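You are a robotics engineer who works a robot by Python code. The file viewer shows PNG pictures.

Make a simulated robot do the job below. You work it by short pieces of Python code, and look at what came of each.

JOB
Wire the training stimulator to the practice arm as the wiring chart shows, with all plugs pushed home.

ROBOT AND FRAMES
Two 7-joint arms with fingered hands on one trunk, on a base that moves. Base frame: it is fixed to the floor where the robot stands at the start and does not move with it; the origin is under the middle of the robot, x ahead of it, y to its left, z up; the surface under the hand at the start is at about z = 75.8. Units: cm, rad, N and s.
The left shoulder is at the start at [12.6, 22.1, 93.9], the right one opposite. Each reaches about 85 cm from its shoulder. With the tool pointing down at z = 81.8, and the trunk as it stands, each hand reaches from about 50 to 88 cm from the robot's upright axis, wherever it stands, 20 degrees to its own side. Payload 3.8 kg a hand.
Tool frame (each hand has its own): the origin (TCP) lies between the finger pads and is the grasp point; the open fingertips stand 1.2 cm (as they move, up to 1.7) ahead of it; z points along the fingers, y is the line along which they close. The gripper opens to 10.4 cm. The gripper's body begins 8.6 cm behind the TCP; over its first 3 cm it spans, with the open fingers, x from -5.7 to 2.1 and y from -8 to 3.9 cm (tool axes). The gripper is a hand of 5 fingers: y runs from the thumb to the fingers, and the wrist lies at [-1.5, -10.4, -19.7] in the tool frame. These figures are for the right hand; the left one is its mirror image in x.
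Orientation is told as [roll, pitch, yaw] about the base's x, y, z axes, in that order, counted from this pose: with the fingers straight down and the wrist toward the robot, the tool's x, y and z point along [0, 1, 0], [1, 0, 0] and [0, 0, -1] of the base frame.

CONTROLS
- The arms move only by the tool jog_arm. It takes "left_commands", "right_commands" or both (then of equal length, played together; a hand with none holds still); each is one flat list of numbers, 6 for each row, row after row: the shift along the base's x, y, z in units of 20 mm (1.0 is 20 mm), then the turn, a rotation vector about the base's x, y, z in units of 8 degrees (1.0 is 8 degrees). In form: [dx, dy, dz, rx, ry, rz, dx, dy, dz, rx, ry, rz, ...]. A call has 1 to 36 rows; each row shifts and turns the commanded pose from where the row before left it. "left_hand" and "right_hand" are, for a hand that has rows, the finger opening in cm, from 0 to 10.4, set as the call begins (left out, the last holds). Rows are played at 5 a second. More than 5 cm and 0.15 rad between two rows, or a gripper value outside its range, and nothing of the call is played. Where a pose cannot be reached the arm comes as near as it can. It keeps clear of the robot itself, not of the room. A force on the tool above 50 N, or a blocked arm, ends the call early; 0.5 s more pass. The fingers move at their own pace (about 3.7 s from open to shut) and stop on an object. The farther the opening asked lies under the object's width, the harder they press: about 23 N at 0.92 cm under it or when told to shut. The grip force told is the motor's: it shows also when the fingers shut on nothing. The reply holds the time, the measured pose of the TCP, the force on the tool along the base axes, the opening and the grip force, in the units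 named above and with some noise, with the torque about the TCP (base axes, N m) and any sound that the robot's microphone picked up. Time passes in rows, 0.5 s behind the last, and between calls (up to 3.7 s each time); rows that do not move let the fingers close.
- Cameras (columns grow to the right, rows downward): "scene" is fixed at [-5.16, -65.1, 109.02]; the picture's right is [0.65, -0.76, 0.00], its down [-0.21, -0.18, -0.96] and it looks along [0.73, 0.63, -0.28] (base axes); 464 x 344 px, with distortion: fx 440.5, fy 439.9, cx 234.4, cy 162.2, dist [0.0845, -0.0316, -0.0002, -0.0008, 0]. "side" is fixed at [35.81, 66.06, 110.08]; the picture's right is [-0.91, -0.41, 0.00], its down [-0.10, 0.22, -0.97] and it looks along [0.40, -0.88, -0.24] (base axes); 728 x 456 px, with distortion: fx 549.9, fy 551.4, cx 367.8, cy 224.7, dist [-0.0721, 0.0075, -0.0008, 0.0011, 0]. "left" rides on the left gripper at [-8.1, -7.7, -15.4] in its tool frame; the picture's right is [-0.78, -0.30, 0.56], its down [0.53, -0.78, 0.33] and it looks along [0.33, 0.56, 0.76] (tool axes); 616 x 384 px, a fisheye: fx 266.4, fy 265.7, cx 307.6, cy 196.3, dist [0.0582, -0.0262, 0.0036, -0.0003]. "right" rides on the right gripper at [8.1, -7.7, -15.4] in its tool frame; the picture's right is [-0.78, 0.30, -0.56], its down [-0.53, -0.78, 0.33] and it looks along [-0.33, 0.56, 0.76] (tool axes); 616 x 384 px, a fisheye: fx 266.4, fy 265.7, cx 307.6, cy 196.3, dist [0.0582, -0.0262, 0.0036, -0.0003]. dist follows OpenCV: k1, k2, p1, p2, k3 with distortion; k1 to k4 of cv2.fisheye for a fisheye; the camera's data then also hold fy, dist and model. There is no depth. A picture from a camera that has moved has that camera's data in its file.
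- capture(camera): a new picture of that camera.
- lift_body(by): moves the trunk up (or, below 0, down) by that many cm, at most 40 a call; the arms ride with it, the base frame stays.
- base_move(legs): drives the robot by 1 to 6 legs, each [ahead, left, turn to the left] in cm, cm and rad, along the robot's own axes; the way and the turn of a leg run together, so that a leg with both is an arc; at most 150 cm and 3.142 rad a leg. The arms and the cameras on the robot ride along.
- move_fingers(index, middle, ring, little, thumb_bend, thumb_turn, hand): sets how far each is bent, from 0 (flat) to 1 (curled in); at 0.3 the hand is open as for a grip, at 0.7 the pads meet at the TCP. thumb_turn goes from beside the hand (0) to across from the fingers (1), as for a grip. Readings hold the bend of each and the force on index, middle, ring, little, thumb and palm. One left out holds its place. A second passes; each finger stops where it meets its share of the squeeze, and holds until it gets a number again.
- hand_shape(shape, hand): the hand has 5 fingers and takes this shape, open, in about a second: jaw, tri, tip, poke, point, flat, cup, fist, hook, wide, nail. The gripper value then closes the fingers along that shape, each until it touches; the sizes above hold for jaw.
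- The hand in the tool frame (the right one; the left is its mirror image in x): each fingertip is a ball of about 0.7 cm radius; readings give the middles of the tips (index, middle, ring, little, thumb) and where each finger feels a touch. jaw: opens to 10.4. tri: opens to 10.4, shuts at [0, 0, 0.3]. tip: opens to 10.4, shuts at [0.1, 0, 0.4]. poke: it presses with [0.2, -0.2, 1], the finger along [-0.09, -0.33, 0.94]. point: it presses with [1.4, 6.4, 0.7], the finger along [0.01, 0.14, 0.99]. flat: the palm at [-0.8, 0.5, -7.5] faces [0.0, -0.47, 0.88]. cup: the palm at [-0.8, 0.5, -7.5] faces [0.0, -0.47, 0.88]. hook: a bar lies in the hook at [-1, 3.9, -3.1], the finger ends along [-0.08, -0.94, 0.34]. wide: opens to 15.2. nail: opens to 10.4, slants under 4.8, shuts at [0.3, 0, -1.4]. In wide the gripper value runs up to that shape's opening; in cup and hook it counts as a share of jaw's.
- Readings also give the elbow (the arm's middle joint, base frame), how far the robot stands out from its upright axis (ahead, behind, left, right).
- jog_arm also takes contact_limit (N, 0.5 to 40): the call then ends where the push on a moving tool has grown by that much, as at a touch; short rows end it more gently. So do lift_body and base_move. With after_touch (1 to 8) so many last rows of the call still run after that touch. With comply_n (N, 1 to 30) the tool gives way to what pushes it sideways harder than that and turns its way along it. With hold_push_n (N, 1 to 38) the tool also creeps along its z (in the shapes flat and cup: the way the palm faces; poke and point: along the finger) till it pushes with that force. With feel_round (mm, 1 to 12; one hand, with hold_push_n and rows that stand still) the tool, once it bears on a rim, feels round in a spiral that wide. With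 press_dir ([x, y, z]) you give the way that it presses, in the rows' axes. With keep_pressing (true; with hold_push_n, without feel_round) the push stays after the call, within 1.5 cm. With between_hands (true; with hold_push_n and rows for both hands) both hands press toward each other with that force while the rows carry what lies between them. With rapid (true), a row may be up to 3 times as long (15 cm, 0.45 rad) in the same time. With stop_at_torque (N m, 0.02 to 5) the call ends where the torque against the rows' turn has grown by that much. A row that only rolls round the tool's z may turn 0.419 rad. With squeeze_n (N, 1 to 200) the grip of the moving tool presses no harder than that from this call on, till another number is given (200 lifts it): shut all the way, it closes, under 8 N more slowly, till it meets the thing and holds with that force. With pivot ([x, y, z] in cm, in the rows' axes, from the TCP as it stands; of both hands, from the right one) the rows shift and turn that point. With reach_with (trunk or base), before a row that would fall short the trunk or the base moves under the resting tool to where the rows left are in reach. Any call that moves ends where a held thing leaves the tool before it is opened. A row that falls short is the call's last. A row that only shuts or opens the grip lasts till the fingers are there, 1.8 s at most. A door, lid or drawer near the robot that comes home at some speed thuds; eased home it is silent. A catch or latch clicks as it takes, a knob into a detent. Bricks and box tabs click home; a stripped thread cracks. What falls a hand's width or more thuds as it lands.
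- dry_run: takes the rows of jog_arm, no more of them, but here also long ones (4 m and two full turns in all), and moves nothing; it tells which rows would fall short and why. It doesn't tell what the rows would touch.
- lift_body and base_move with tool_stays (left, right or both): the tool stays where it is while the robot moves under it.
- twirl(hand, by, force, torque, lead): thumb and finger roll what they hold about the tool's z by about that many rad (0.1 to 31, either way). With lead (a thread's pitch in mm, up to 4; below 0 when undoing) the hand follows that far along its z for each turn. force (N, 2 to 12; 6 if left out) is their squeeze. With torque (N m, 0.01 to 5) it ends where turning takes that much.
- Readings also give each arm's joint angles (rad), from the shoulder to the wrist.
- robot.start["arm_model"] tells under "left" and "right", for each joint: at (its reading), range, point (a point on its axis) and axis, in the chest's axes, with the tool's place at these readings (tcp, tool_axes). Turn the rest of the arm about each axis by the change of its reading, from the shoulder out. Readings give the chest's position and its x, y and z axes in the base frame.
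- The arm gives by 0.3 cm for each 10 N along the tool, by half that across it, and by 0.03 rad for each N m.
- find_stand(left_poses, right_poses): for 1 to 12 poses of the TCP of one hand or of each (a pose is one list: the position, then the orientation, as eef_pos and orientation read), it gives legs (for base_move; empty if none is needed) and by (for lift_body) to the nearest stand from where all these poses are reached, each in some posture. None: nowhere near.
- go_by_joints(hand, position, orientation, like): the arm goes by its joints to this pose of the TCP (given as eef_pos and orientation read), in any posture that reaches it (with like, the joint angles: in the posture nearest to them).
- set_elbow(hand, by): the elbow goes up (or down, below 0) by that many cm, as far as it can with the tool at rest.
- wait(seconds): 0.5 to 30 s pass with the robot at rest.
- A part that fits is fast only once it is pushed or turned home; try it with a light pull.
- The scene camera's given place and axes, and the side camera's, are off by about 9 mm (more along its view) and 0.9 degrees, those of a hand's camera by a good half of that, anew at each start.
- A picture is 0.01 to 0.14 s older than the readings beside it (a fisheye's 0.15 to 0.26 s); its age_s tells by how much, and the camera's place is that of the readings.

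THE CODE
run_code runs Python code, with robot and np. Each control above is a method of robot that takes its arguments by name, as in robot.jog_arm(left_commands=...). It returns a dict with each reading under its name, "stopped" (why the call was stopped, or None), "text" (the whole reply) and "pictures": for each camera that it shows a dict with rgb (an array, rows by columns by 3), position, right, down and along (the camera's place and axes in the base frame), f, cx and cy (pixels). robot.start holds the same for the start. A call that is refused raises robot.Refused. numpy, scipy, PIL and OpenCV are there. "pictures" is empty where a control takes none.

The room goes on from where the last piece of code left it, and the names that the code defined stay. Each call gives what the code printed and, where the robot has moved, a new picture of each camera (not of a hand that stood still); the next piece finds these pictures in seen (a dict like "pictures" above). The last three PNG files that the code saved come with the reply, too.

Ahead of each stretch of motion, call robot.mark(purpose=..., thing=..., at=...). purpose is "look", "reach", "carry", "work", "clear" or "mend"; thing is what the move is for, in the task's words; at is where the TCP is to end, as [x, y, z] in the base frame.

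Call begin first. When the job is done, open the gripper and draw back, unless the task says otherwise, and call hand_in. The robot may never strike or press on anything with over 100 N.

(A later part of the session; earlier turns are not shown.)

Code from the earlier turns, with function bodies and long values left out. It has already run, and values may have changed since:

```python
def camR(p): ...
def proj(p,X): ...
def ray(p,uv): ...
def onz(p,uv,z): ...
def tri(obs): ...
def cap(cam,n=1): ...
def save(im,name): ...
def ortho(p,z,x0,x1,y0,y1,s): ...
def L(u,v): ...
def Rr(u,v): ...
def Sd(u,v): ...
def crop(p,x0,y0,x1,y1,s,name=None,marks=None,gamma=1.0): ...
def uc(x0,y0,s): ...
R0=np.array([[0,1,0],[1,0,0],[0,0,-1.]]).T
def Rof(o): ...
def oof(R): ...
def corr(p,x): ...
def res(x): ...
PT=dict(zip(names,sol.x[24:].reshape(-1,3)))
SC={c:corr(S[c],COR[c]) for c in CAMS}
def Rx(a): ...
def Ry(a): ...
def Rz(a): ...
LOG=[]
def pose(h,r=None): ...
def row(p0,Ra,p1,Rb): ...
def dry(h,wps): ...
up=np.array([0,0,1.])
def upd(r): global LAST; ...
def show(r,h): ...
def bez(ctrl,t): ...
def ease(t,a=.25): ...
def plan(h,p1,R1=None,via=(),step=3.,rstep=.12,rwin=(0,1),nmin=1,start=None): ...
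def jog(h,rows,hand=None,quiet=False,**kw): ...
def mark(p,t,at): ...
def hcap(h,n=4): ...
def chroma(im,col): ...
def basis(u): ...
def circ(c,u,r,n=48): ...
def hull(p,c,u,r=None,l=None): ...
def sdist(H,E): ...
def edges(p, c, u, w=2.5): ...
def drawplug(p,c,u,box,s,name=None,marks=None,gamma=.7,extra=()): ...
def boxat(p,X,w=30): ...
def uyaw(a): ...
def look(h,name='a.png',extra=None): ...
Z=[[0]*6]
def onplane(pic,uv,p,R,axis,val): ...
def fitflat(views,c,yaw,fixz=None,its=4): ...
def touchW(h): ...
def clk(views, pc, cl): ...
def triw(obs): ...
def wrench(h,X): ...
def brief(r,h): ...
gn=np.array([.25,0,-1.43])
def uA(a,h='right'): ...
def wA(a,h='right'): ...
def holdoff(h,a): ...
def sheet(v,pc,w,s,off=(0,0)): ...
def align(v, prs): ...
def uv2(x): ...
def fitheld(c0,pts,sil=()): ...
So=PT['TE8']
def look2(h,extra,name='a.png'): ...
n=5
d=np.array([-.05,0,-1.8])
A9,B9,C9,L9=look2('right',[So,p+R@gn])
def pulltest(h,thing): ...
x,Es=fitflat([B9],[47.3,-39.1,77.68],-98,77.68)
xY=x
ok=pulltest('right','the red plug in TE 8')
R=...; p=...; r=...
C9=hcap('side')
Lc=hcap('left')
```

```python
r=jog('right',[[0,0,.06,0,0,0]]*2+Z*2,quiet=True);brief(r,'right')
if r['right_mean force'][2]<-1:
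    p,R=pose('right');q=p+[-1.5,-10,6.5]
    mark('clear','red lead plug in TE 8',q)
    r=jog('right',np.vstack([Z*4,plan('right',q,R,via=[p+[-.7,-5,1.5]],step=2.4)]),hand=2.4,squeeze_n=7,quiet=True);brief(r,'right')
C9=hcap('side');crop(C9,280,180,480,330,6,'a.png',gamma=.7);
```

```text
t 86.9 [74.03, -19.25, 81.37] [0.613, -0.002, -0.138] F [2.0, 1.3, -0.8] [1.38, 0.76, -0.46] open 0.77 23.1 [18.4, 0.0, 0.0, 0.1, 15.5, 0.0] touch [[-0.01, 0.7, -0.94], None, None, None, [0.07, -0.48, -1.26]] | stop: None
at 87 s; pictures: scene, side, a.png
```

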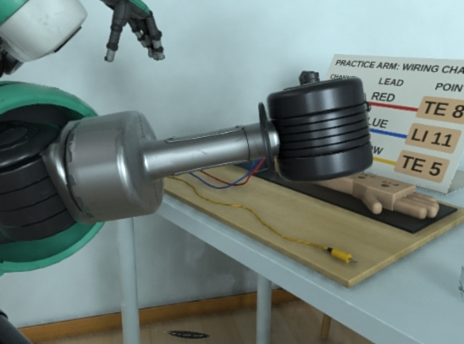

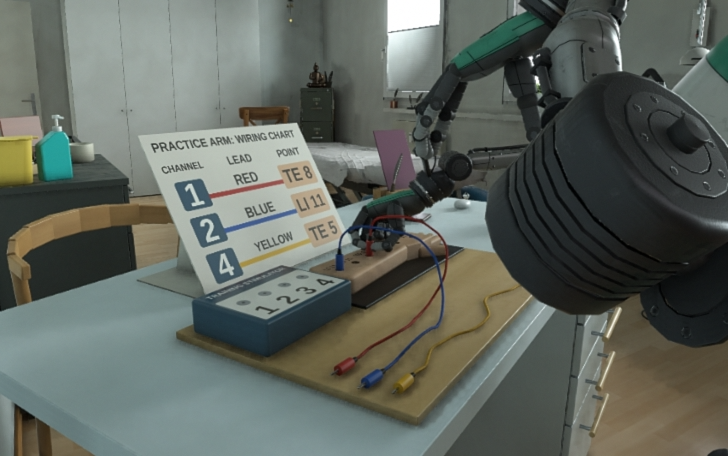

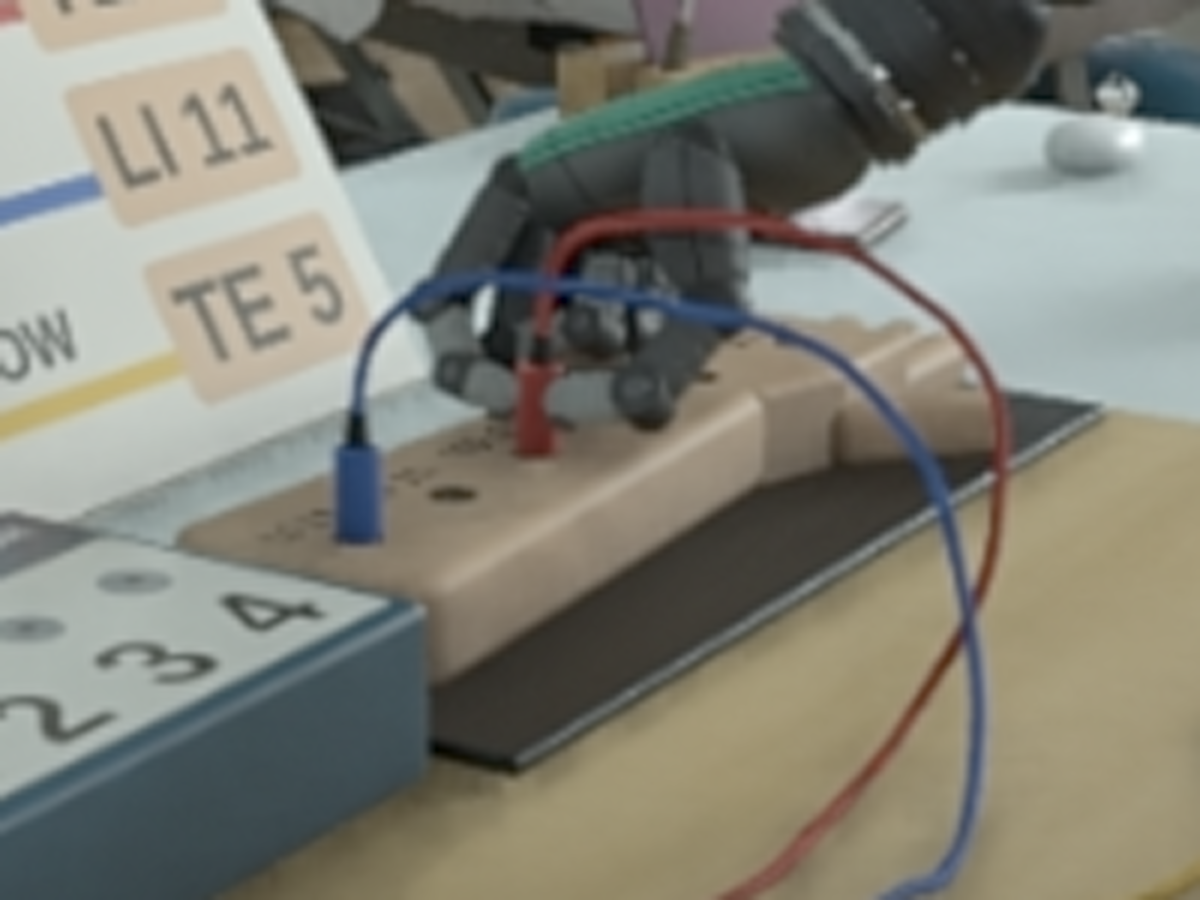

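```python
Cb=C9
r=jog('right',[[0.02,0,.06,0,0,0]]*2+Z*2,quiet=True);brief(r,'right')
C9=hcap('side',8);b=boxat(C9,So+up,15)
save(np.hstack([crop(Cb,*b,20,gamma=.7),crop(C9,*b,20,gamma=.7)]),'a.png')
```

```text
t 88.0 [73.94, -19.23, 81.65] [0.613, -0.002, -0.138] F [0.2, 0.1, -0.5] [0.4, -0.08, -1.56] open 0.67 22.8 [17.4, 0.0, 0.1, 0.2, 16.9, 0.0] touch [[0.06, 0.61, -0.77], None, None, None, [0.03, -0.58, -1.06]] | stop: None
at 88 s; pictures: scene, right, side, a.png
```

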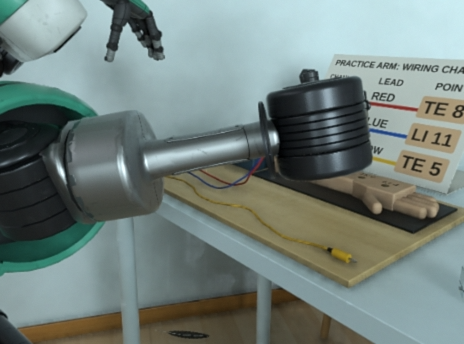

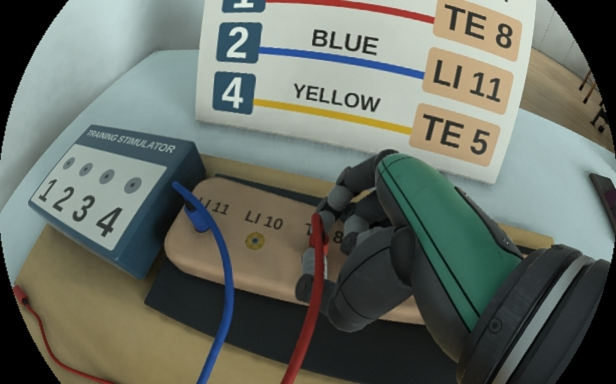

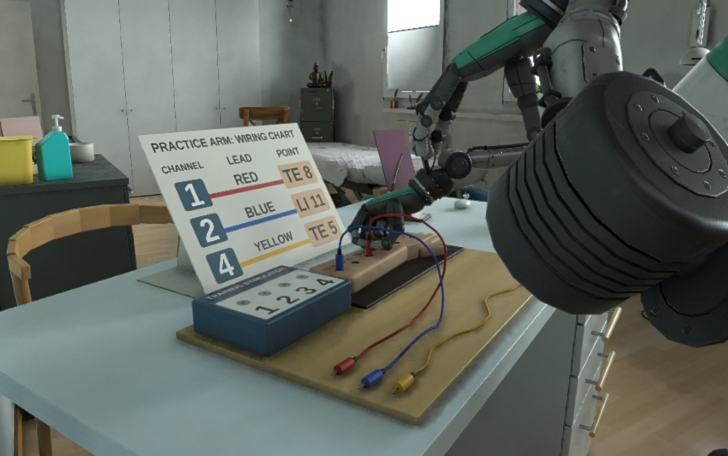

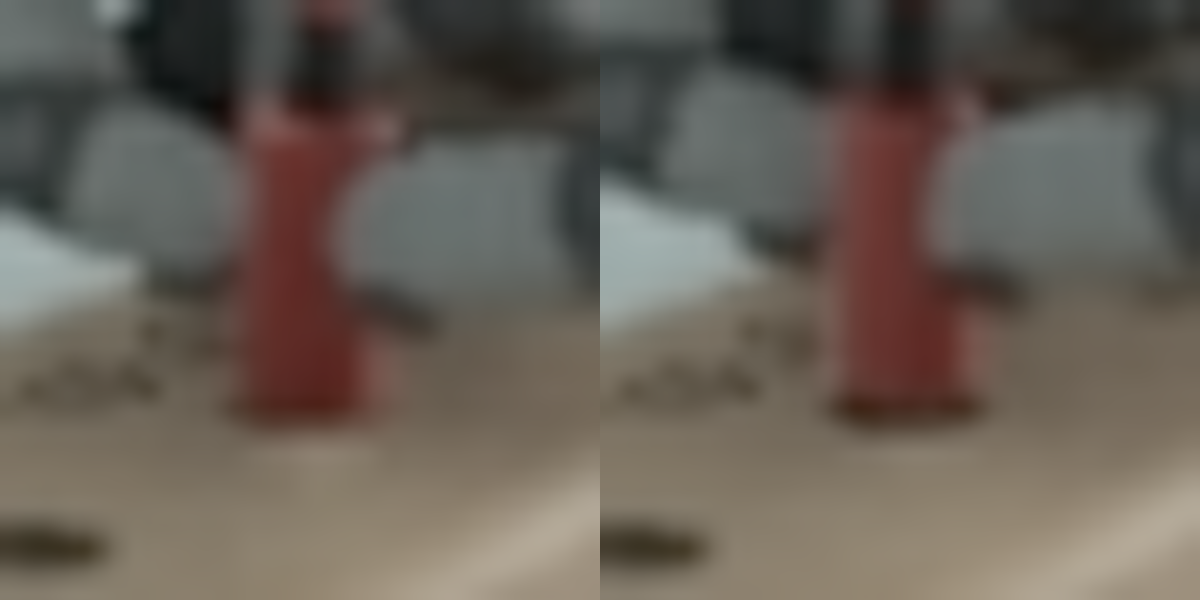

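```python
Cb=C9
r=jog('right',[[0,0,.045,0,0,0]]*2+Z*3,quiet=True);brief(r,'right')
C9=hcap('side',8)
save(np.hstack([crop(Cb,*b,20,gamma=.7),crop(C9,*b,20,gamma=.7)]),'a.png')
```

```text
t 89.1 [73.94, -19.24, 81.7] [0.613, -0.002, -0.138] F [2.3, -0.1, -2.3] [1.79, -0.46, -1.83] open 0.67 23.2 [18.0, 0.1, 0.2, 0.0, 16.3, 0.0] touch [[-0.01, 0.63, -1.01], None, None, None, [0.08, -0.57, -1.14]] | stop: None
at 89 s; pictures: scene, side, a.png
```

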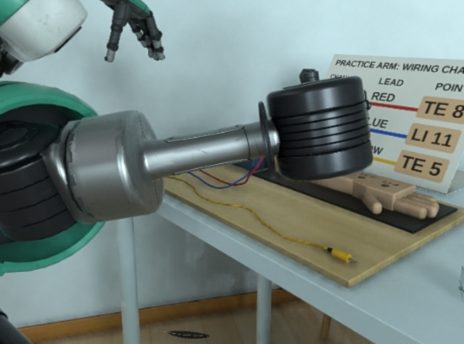

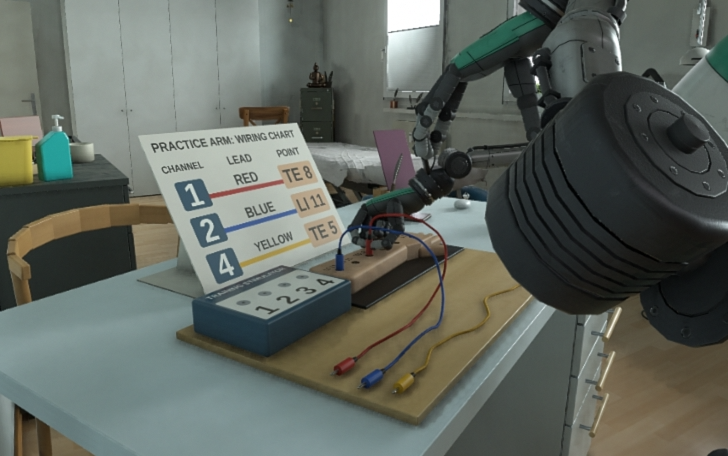

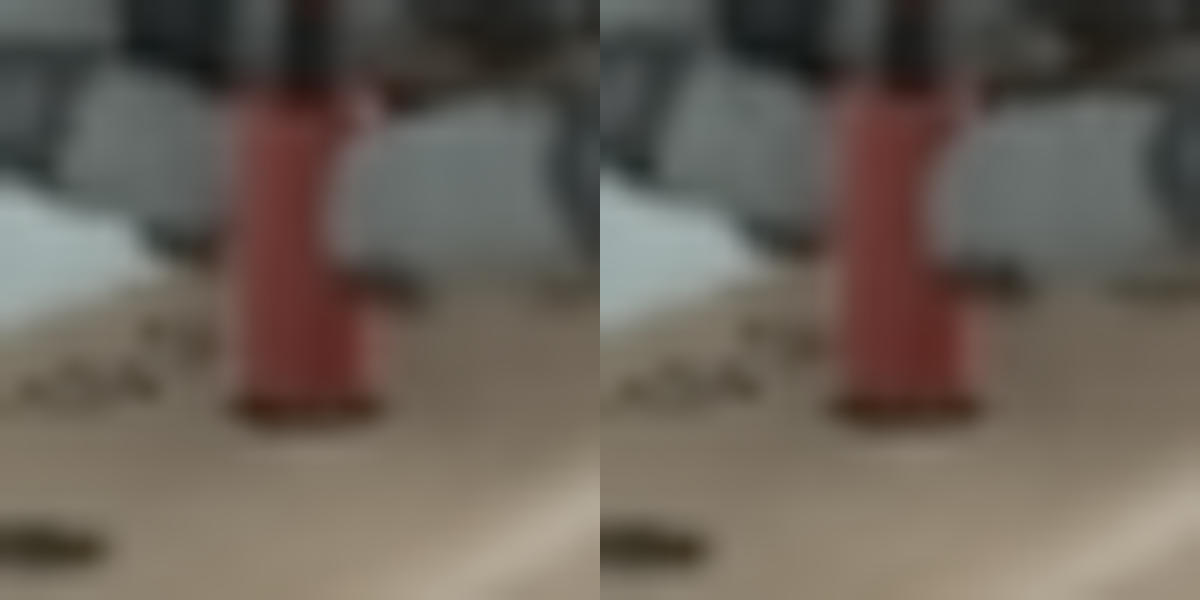

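```python
mark('work','red lead plug into point TE 8',pose('right')[0]-.6*up)
r=jog('right',[[0.01,0,-.2,0,0,0]]*3+Z*2,quiet=True);brief(r,'right')
p,R=pose('right');q=p+[-1.5,-10,6.5]
mark('clear','red lead plug in TE 8',q)
rows=plan('right',q,R,via=[p+[-.7,-5,1.5]],step=2.4)
r=jog('right',np.vstack([[[0,0,.12,0,0,0]],Z*3,rows]),hand=2.4,squeeze_n=7,quiet=True);brief(r,'right')
C9=hcap('side',8)
save(np.hstack([crop(C9,*boxat(C9,PT[k]+up,15),20,gamma=.7,marks=proj(C9,[PT[k],PT[k]+2.6*up])) for k in('LI11','TE8')]),'a.png')
```

```text
t 90.3 [74.08, -19.26, 81.56] [0.617, -0.011, -0.135] F [4.2, -0.3, 6.8] [3.23, -1.43, 6.79] open 0.95 23.2 [23.1, 0.0, 0.1, 0.1, 19.0, 0.1] touch [[-0.01, 0.63, -1.02], None, None, None, [0.25, -0.67, -1.19]] | stop: None
t 93.7 [72.5, -29.2, 87.34] [0.612, -0.003, -0.137] F [-0.1, -0.6, 0.6] None open 2.41 0.0 [0.0, 0.1, 0.0, 0.1, 0.0, 0.0] touch None | stop: None
at 94 s; pictures: scene, right, side, a.png
```

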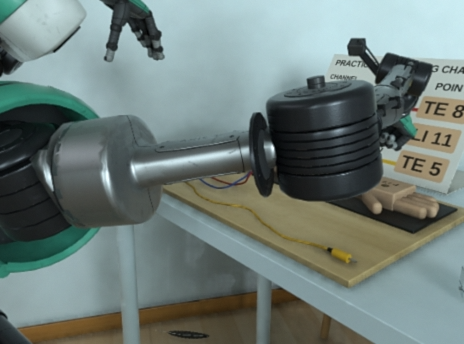

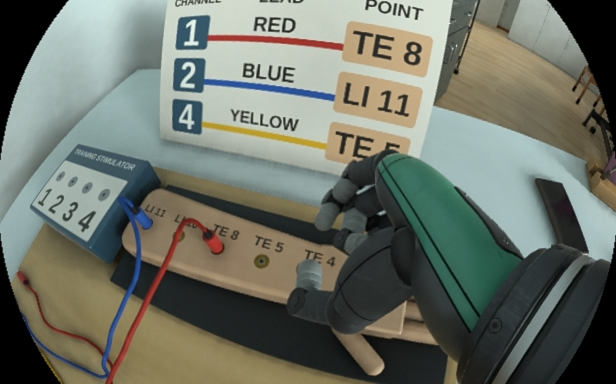

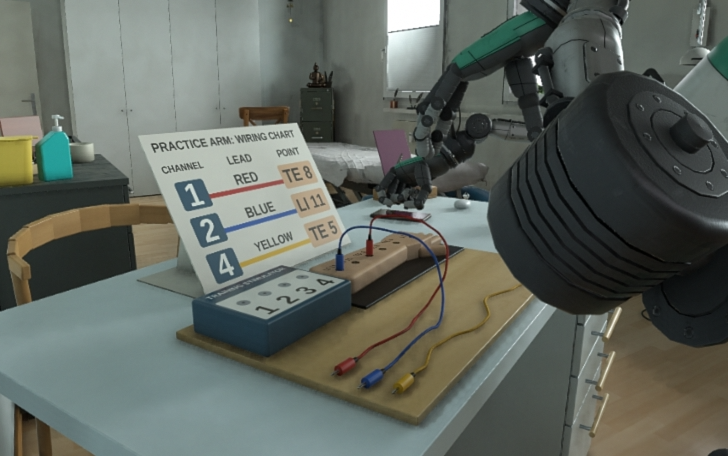

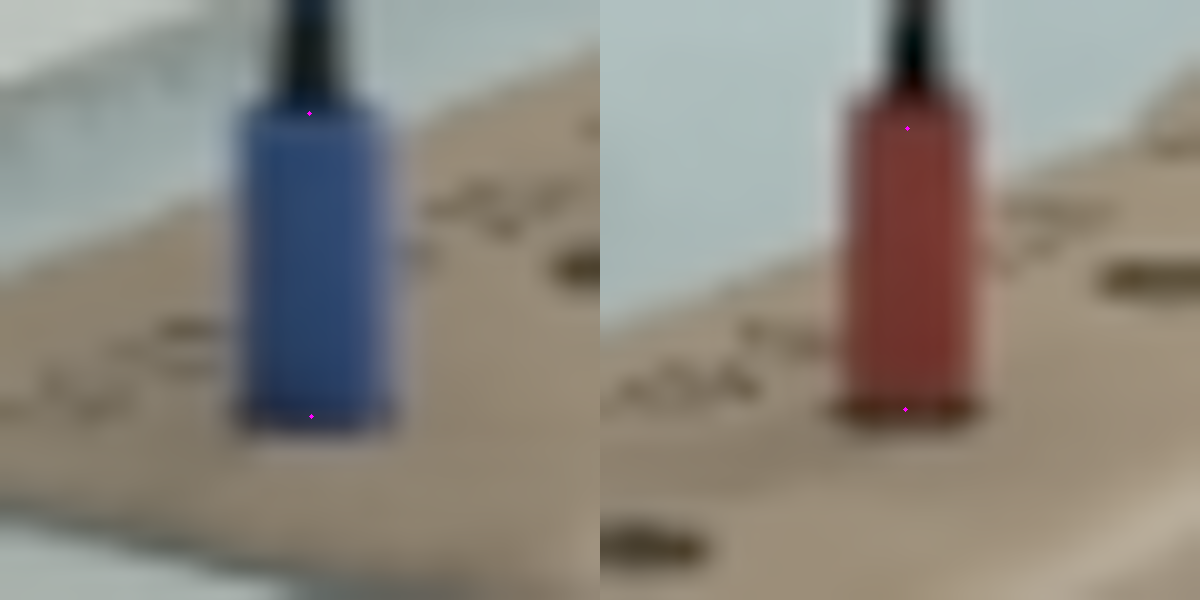

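```python
p,R=pose('right');q=np.array([74.03,-19.27,81.6])
mark('mend','red lead plug in TE 8, press home again',q)
r=jog('right',np.vstack([plan('right',q,R,via=[q+[-.7,-5,1.5]],step=2.2),Z]),quiet=True);brief(r,'right');touchW('right')
p,R=pose('right')
A9,B9,C9,L9=look2('right',[So,p+R@gn])
```

```text
t 95.7 [74.13, -19.41, 81.58] [0.612, -0.003, -0.137] F [0.6, 0.4, -0.4] None open 2.41 0.0 [0.0, 0.0, 0.0, 0.0, 0.0, 0.1] touch None | stop: None
tipsW [[75.93, -20.3, 82.87], [72.07, -19.72, 82.98]] touchW None
at 96 s; pictures: scene, right, side, a.png, b.png
```

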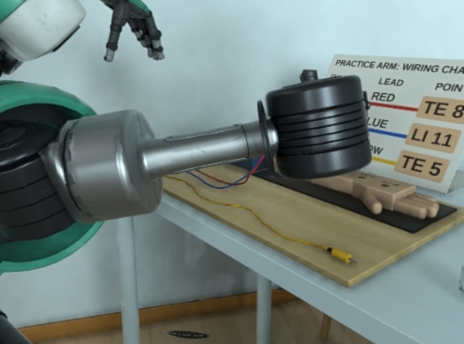

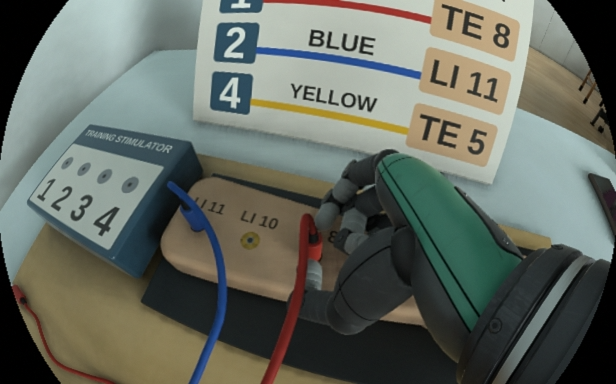

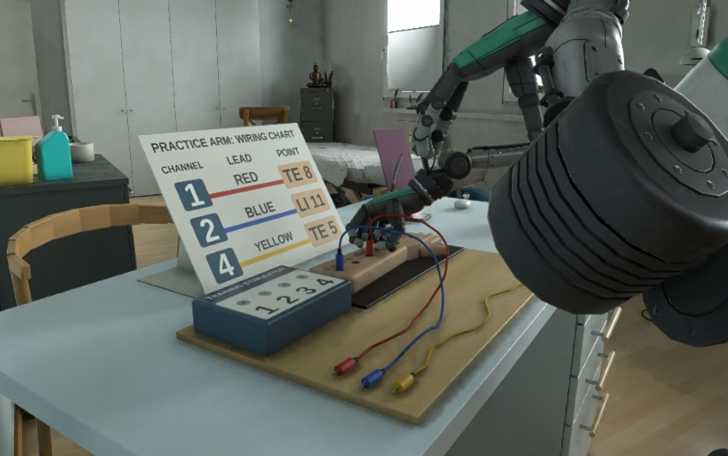

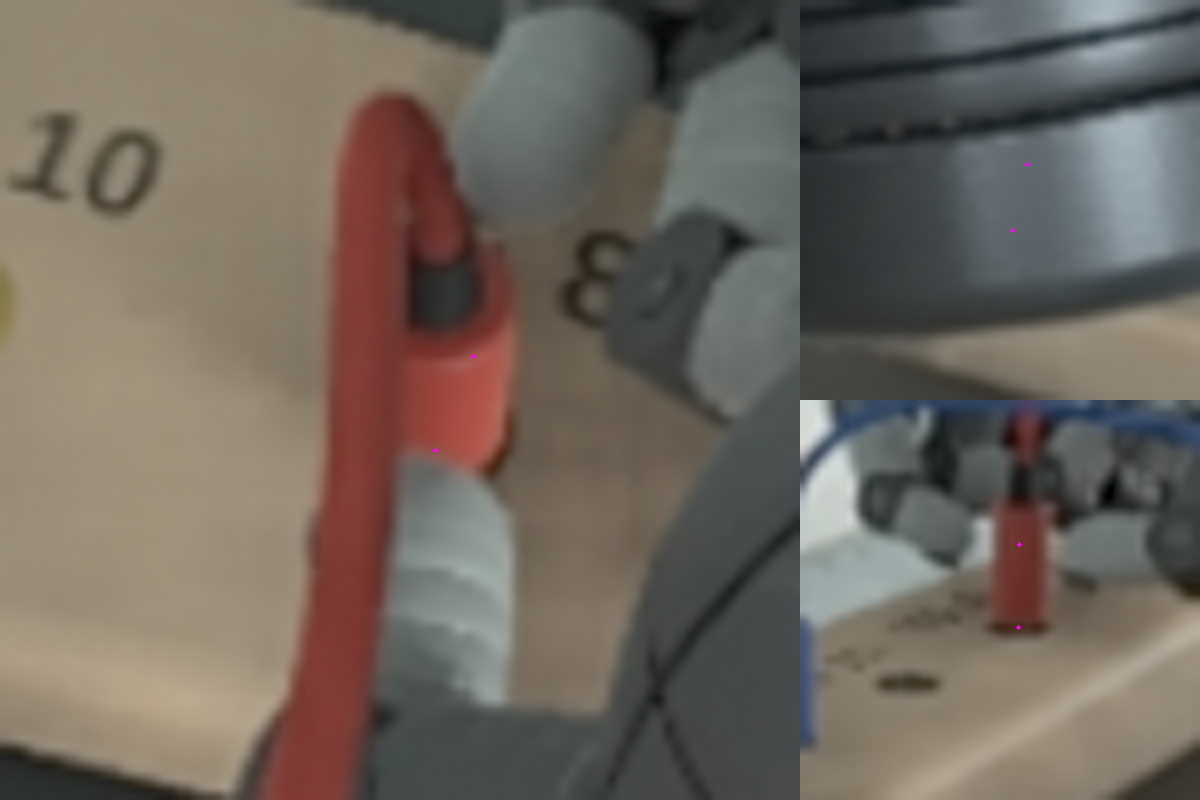

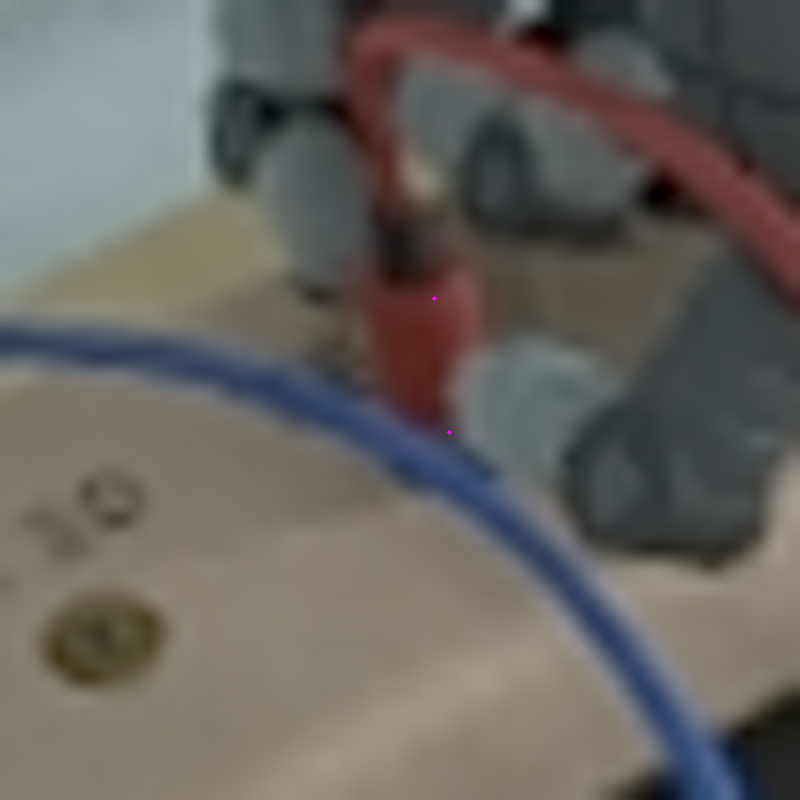

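```python
d=np.array([.06,.3,0.05])
r=jog('right',[list(d/4)+[0,0,0]]*2+Z*5,hand=0,squeeze_n=23,quiet=True);brief(r,'right');touchW('right');wrench('right',So)
Ca=hcap('side',8)
F=np.array(r['right_mean force'])
n=5;d=np.array([.05+.04*F[0],.04*F[1],-1.65])
r=jog('right',[list(d/n/2)+[0,0,0]]*n+Z*2,quiet=True);brief(r,'right');touchW('right');wrench('right',So);print(holdoff('right',55))
C9=hcap('side',8)
def gapview(vs,k,name='a.png'): save(np.hstack([crop(v,*boxat(v,PT[k]+up,15),16,gamma=.7,marks=proj(v,[PT[k],PT[k]+2.6*up])) for v in vs]),name)
gapview([Ca,C9],'TE8')
```

```text
t 97.5 [74.09, -18.97, 81.62] [0.612, -0.003, -0.136] F [0.1, 3.5, 0.8] [0.6, 1.33, 0.07] open 0.43 23.4 [17.3, 0.0, 0.1, 0.0, 18.1, 0.1] touch [[0.32, 0.45, -1.48], None, None, None, [0.06, -0.65, -1.52]] | stop: None
tipsW [[74.65, -19.45, 83.09], [72.82, -19.62, 83.14]] touchW [[74.45, -19.61, 83.02], None, None, None, [73.33, -19.7, 82.9]]
F [0.6  1.33 0.07] M at socket [-0.047 -0.017  0.007]
t 99.2 [74.23, -18.73, 81.19] [0.616, -0.014, -0.136] F [1.7, 3.1, 13.2] [0.86, 2.27, 13.96] open 0.54 22.9 [25.6, 0.1, 0.1, 0.0, 23.1, 0.1] touch [[0.23, 0.46, -1.55], None, None, None, [0.28, -0.64, -1.84]] | stop: None
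tipsW [[74.82, -19.36, 82.64], [73.07, -19.3, 82.85]] touchW [[74.57, -19.49, 82.59], None, None, None, [73.46, -19.47, 82.84]]
F [ 0.86  2.27 13.96] M at socket [-0.061 -0.041  0.008]
-0.14790199541158233
at 99 s; pictures: scene, right, side, a.png
```

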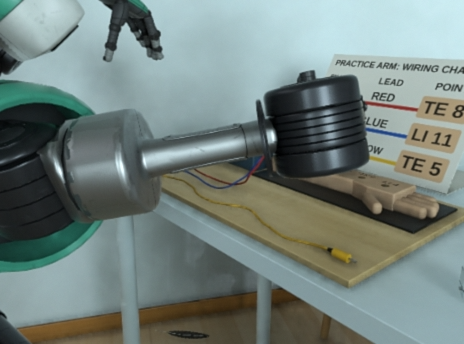

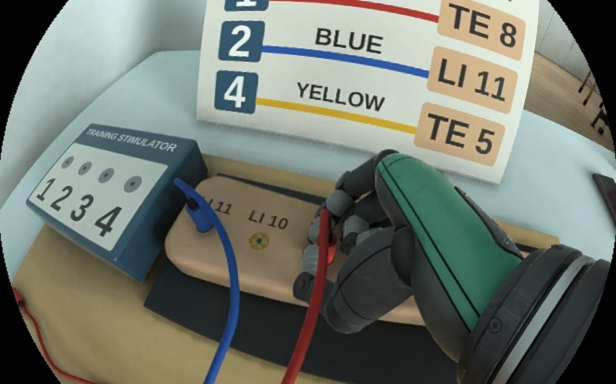

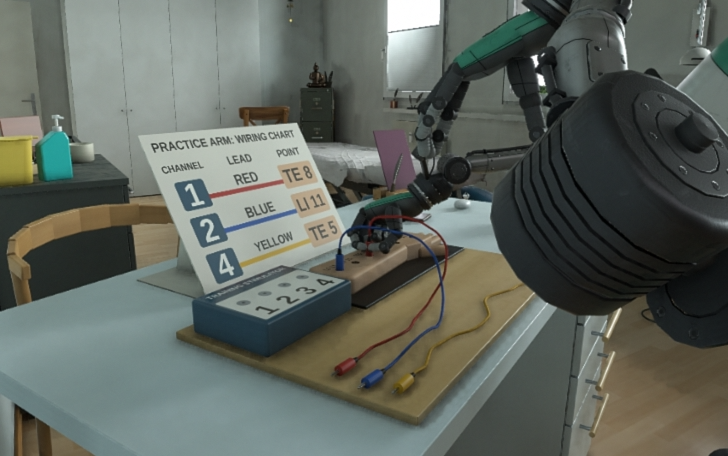

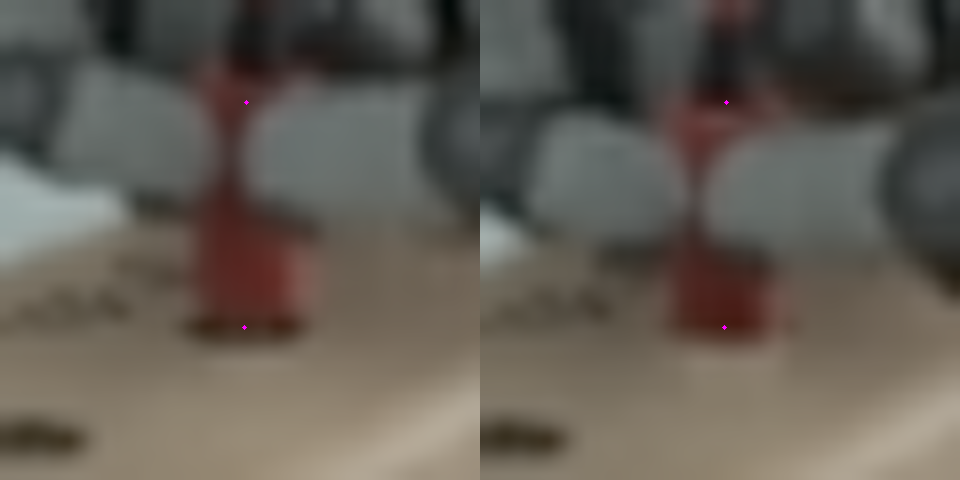

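```python
r=jog('right',[[0,-.02,.13,0,0,0]]*4+Z*2,squeeze_n=12,hand=0,quiet=True);brief(r,'right');touchW('right');wrench('right',So)
p,R=pose('right')
A9,B9,C9,L9=look2('right',[So,p+R@gn])
```

```text
t 100.5 [74.14, -18.9, 81.25] [0.614, -0.006, -0.134] F [0.0, 4.1, 2.7] [0.42, 3.4, 2.71] open 0.38 12.0 [11.1, 0.0, 0.0, 0.0, 10.7, 0.0] touch [[0.39, 0.38, -1.48], None, None, None, [0.27, -0.6, -1.67]] | stop: None
tipsW [[74.82, -19.33, 82.74], [72.9, -19.35, 82.78]] touchW [[74.44, -19.48, 82.69], None, None, None, [73.44, -19.55, 82.77]]
F [0.42 3.4  2.71] M at socket [-0.054  0.005 -0.056]
at 101 s; pictures: scene, side, a.png, b.png
```

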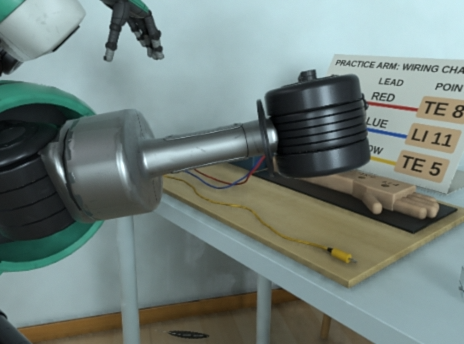

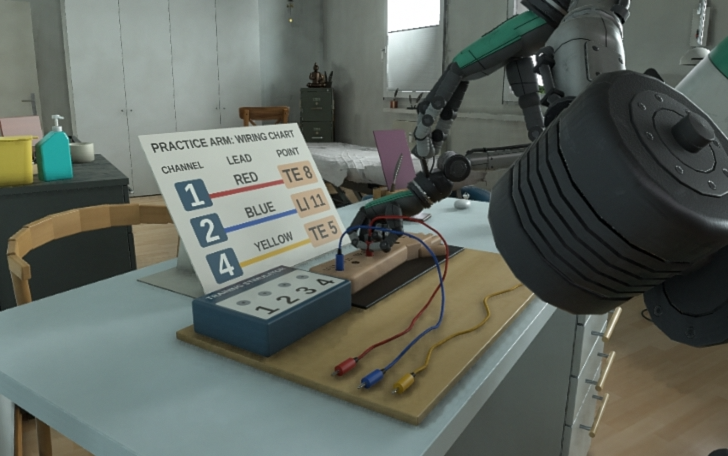

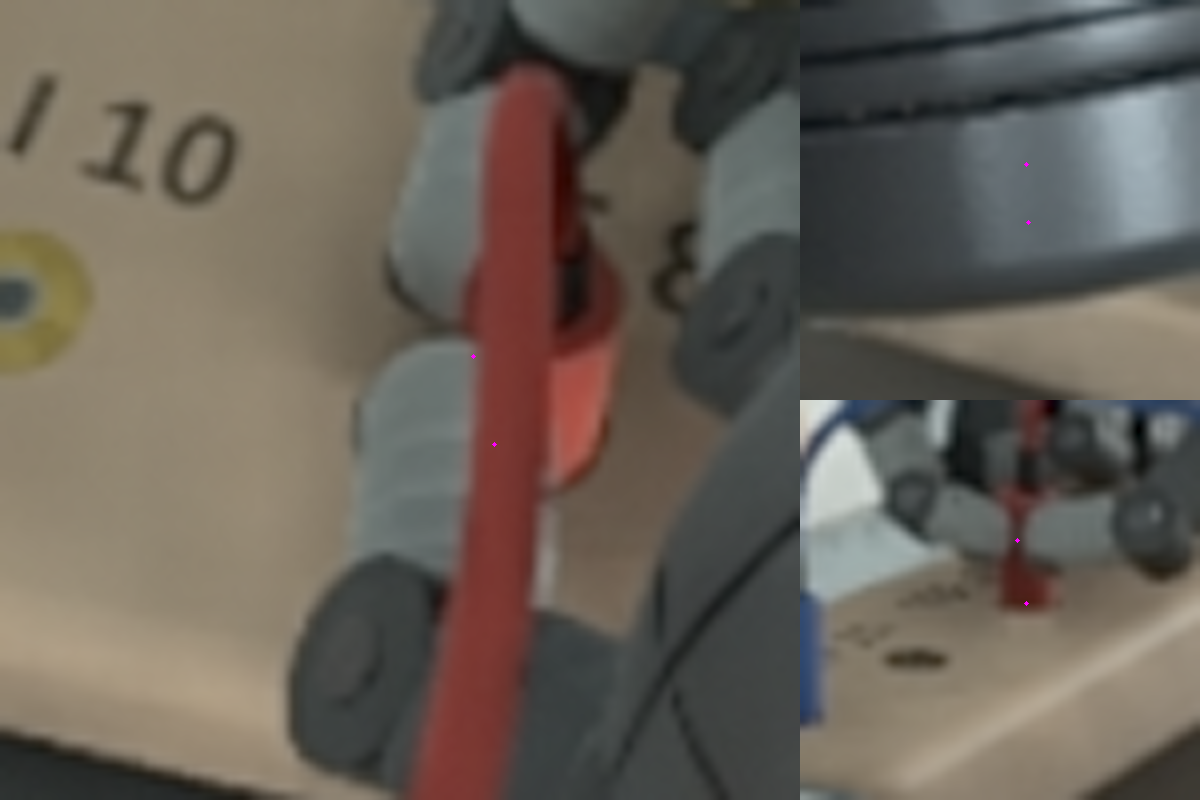

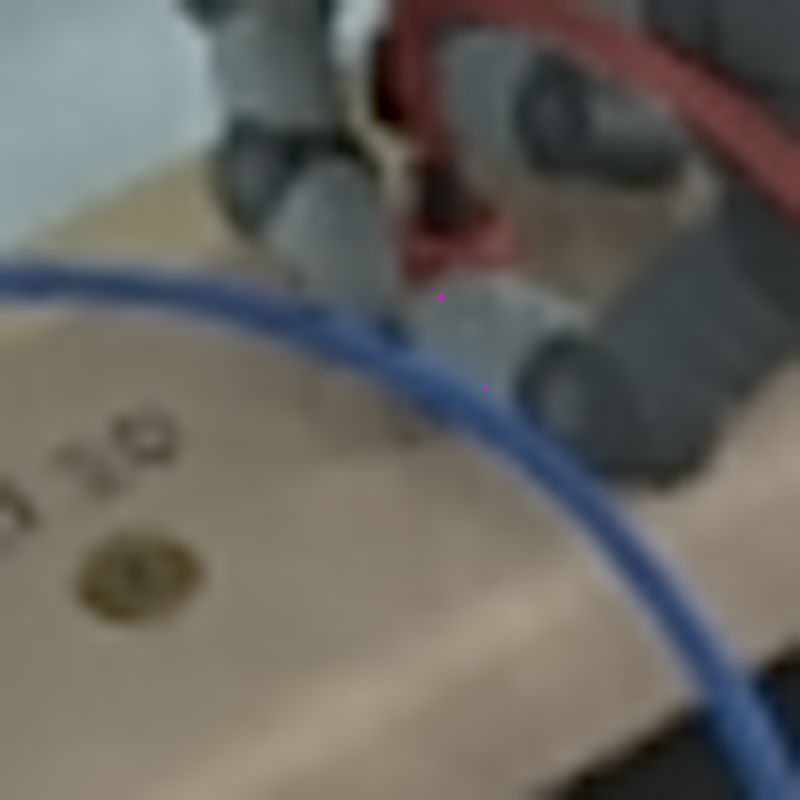

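```python
r=jog('right',Z*2+[[-.01,-.06,.07,0,0,0]]*2+Z,hand=1.7,quiet=True);brief(r,'right')
p,R=pose('right')
A9,B9,C9,L9=look2('right',[So,p+R@gn]);gapview([C9],'TE8','b.png')
```

```text
t 102.5 [74.12, -19.28, 81.34] [0.612, -0.002, -0.137] F [-0.1, 0.0, -1.2] None open 1.83 0.0 [0.0, 0.0, 0.0, 0.0, 0.1, 0.1] touch None | stop: None
at 103 s; pictures: scene, right, side, a.png, b.png
```

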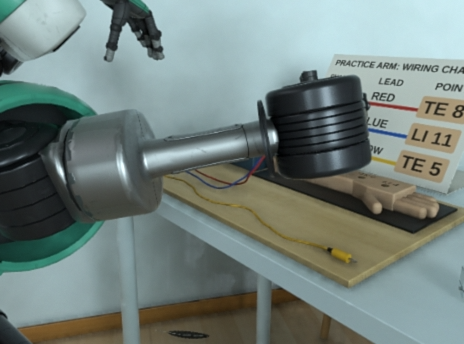

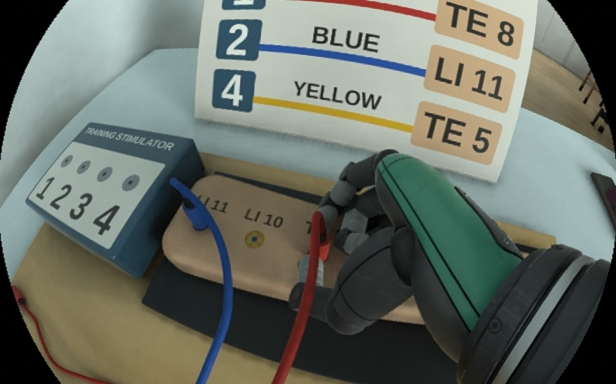

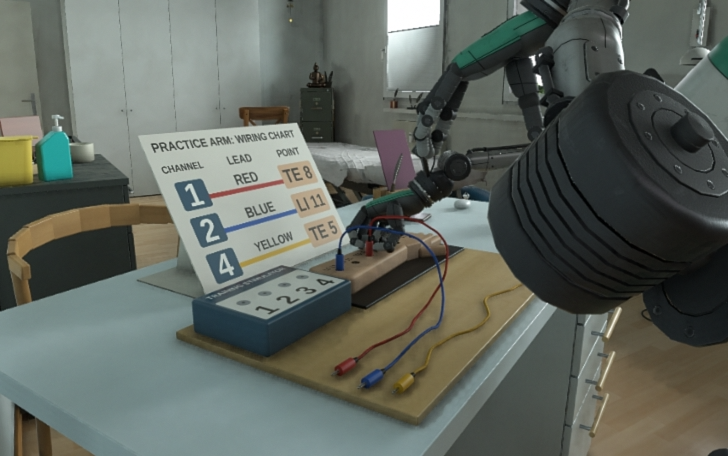

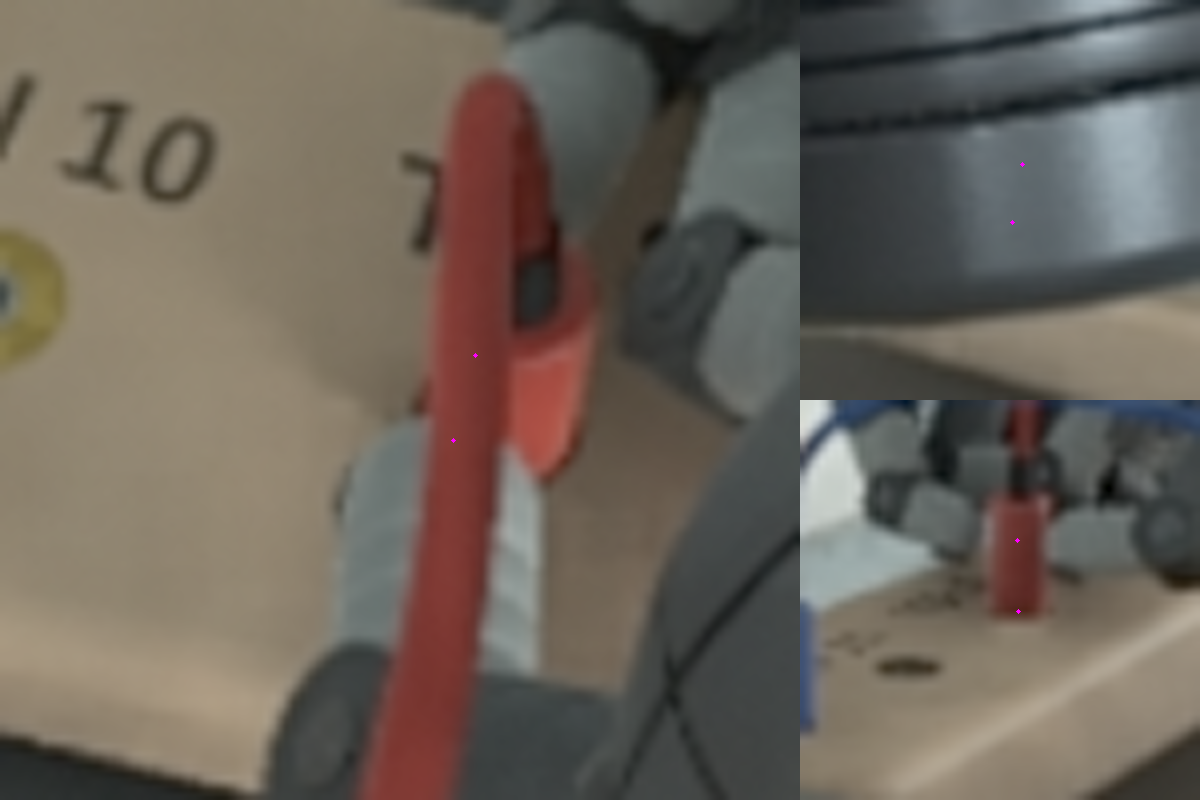

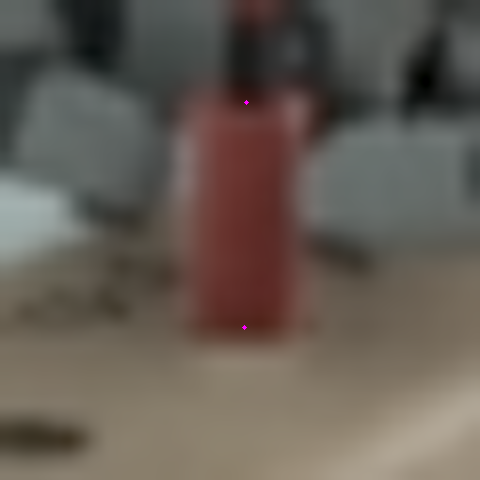

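```python
d=np.array([-.04,-.3,0.1])
r=jog('right',[list(d/4)+[0,0,0]]*2+Z*4,hand=0,squeeze_n=14,quiet=True);brief(r,'right');touchW('right');wrench('right',So)
vs=[hcap('side',8)]
mark('work','light pull on the red plug in TE 8',pose('right')[0]+.4*up)
for i in range(2):
    r=jog('right',[[0,0,.06,0,0,0]]*2+Z*3,quiet=True);brief(r,'right');vs.append(hcap('side',8))
    if r['right_mean force'][2]<-2.2: break
p,R=pose('right')
A9,B9,C9,L9=look2('right',[So,p+R@gn]);gapview(vs,'TE8','b.png')
```

```text
t 104.2 [73.9, -19.66, 81.49] [0.612, -0.002, -0.137] F [2.9, -0.7, -0.4] [1.65, -0.33, 0.01] open 0.76 14.0 [11.6, 0.0, 0.0, 0.1, 9.3, 0.0] touch [[0.38, 0.58, -0.79], None, None, None, [0.15, -0.64, -1.02]] | stop: None
tipsW [[74.91, -20.28, 82.83], [72.59, -20.17, 82.97]] touchW [[74.45, -19.88, 82.36], None, None, None, [73.2, -20.03, 82.41]]
F [ 1.65 -0.33  0.01] M at socket [-0.029  0.057  0.009]
t 105.3 [74.15, -19.53, 81.47] [0.612, 0.0, -0.137] F [-0.5, 0.4, -4.4] [-0.43, 0.03, -3.57] open 0.72 14.1 [9.7, 0.0, 0.0, 0.1, 10.5, 0.1] touch [[0.35, 0.57, -0.83], None, None, None, [0.25, -0.71, -1.09]] | stop: None
at 105 s; pictures: scene, right, side, a.png, b.png
```

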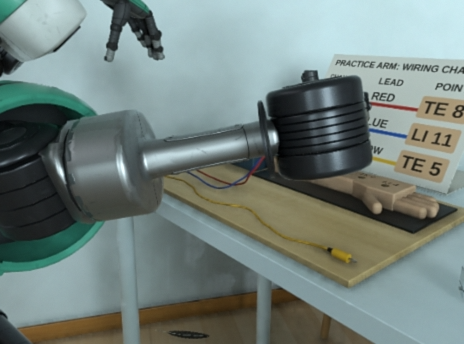

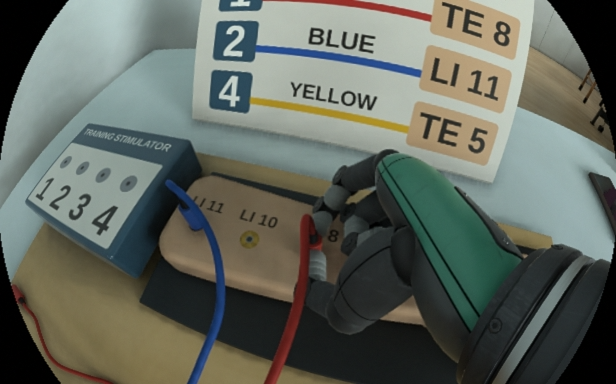

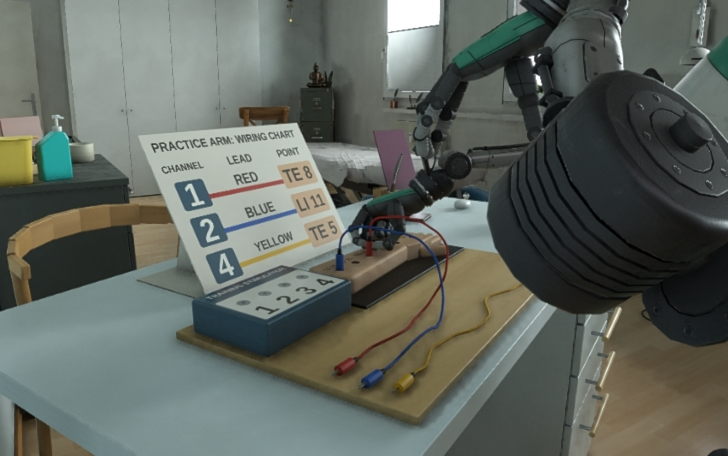

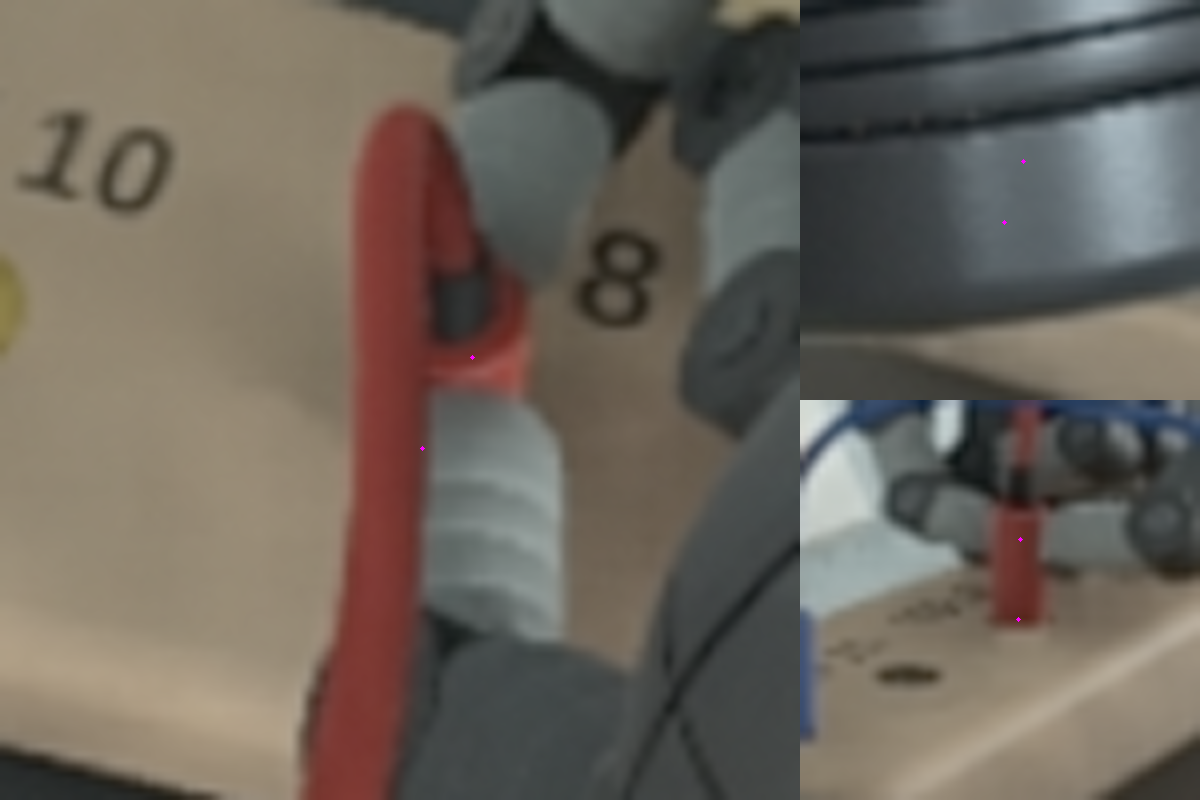

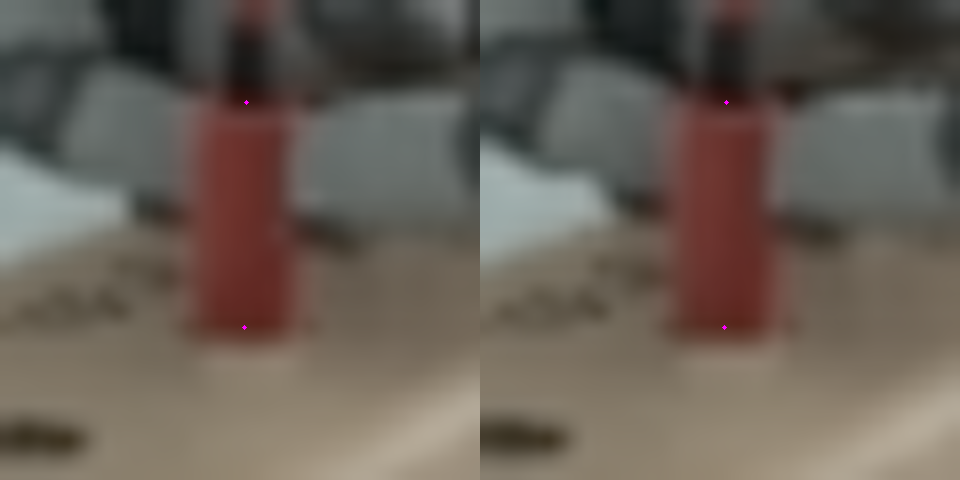

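```python
p,R=pose('right');aA=52
cY=np.array([47.45,-39.05,77.65]);G=Rz(-9.5)@Rx(-aA)@R0
tgt=cY-G@gn;pre=tgt+3*up
q=p+[-2,-10,6.5]
rows=plan('right',pre,G,via=[p+[-1,-9,2],p+[-2,-19,14],pre+[4,0,10]],step=3.2,rstep=.12,rwin=(.22,.93));print(len(rows))
t=robot.dry_run(right_commands=[float(v) for v in rows.ravel()])['text'];print(t)
print(dry('right',[(q,R),(pre,G),(tgt,G)]))
if t.startswith('every'):
    mark('clear','red lead plug in TE 8',q)
    r=jog('right',[[0,0,-.1,0,0,0]]+Z*2,hand=2.4,squeeze_n=7,quiet=True);brief(r,'right')
    mark('reach','yellow lead, plug for the practice arm',tgt)
    r=jog('right',np.vstack([rows,Z]),quiet=True);brief(r,'right')
    A5,B5,C5=look('right',extra=cY)
    for vs in ([A5],[B5],[SC['right']],[A5,B5,SC['right']]):
        try: x,Es=fitflat(vs,cY,-99,77.68);print(x[:3].round(2),np.degrees(x[3]).round(1))
        except Exception as e: print(e)
    p,R=pose('right');print(p+R@gn);gapview([C5],'TE8','b.png')
```

```text
28
every row is in reach
right fingertips at the last pose, as now bent (base frame): [[48.3, -39.2, 80.6], [47.6, -36.2, 84.4], [47.3, -36.7, 86.3], [47.2, -37.1, 87.4], [46.2, -38.9, 80.9]]
every row is in reach
right fingertips at the last pose, as now bent (base frame): [[48.3, -39.3, 77.6], [47.6, -36.3, 81.5], [47.3, -36.8, 83.3], [47.1, -37.1, 84.4], [46.1, -38.9, 78.0]]
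t 106.4 [74.0, -19.5, 81.47] [0.615, -0.003, -0.136] F [0.8, 0.4, 0.4] [-0.36, -0.2, -0.23] open 2.36 0.1 [0.1, 0.0, 0.0, 0.0, 0.1, 0.1] touch None | stop: None
t 112.4 [47.05, -40.42, 79.98] [-0.909, -0.001, -0.164] F [-0.3, -0.3, 0.4] None open 2.41 0.1 [0.0, 0.1, 0.0, 0.0, 0.0, 0.0] touch None | stop: None
camTCP-read [0.06 0.08 0.  ]
[ 47.52 -38.57  77.68] -101.4
[ 48.57 -37.57  77.68] -34.1
[ 47.33 -39.08  77.68] -95.6
[ 47.51 -38.58  77.68] -101.7
[ 47.25859289 -39.15534118  80.66156223]
at 112 s; pictures: scene, right, side, a.png, b.png
```

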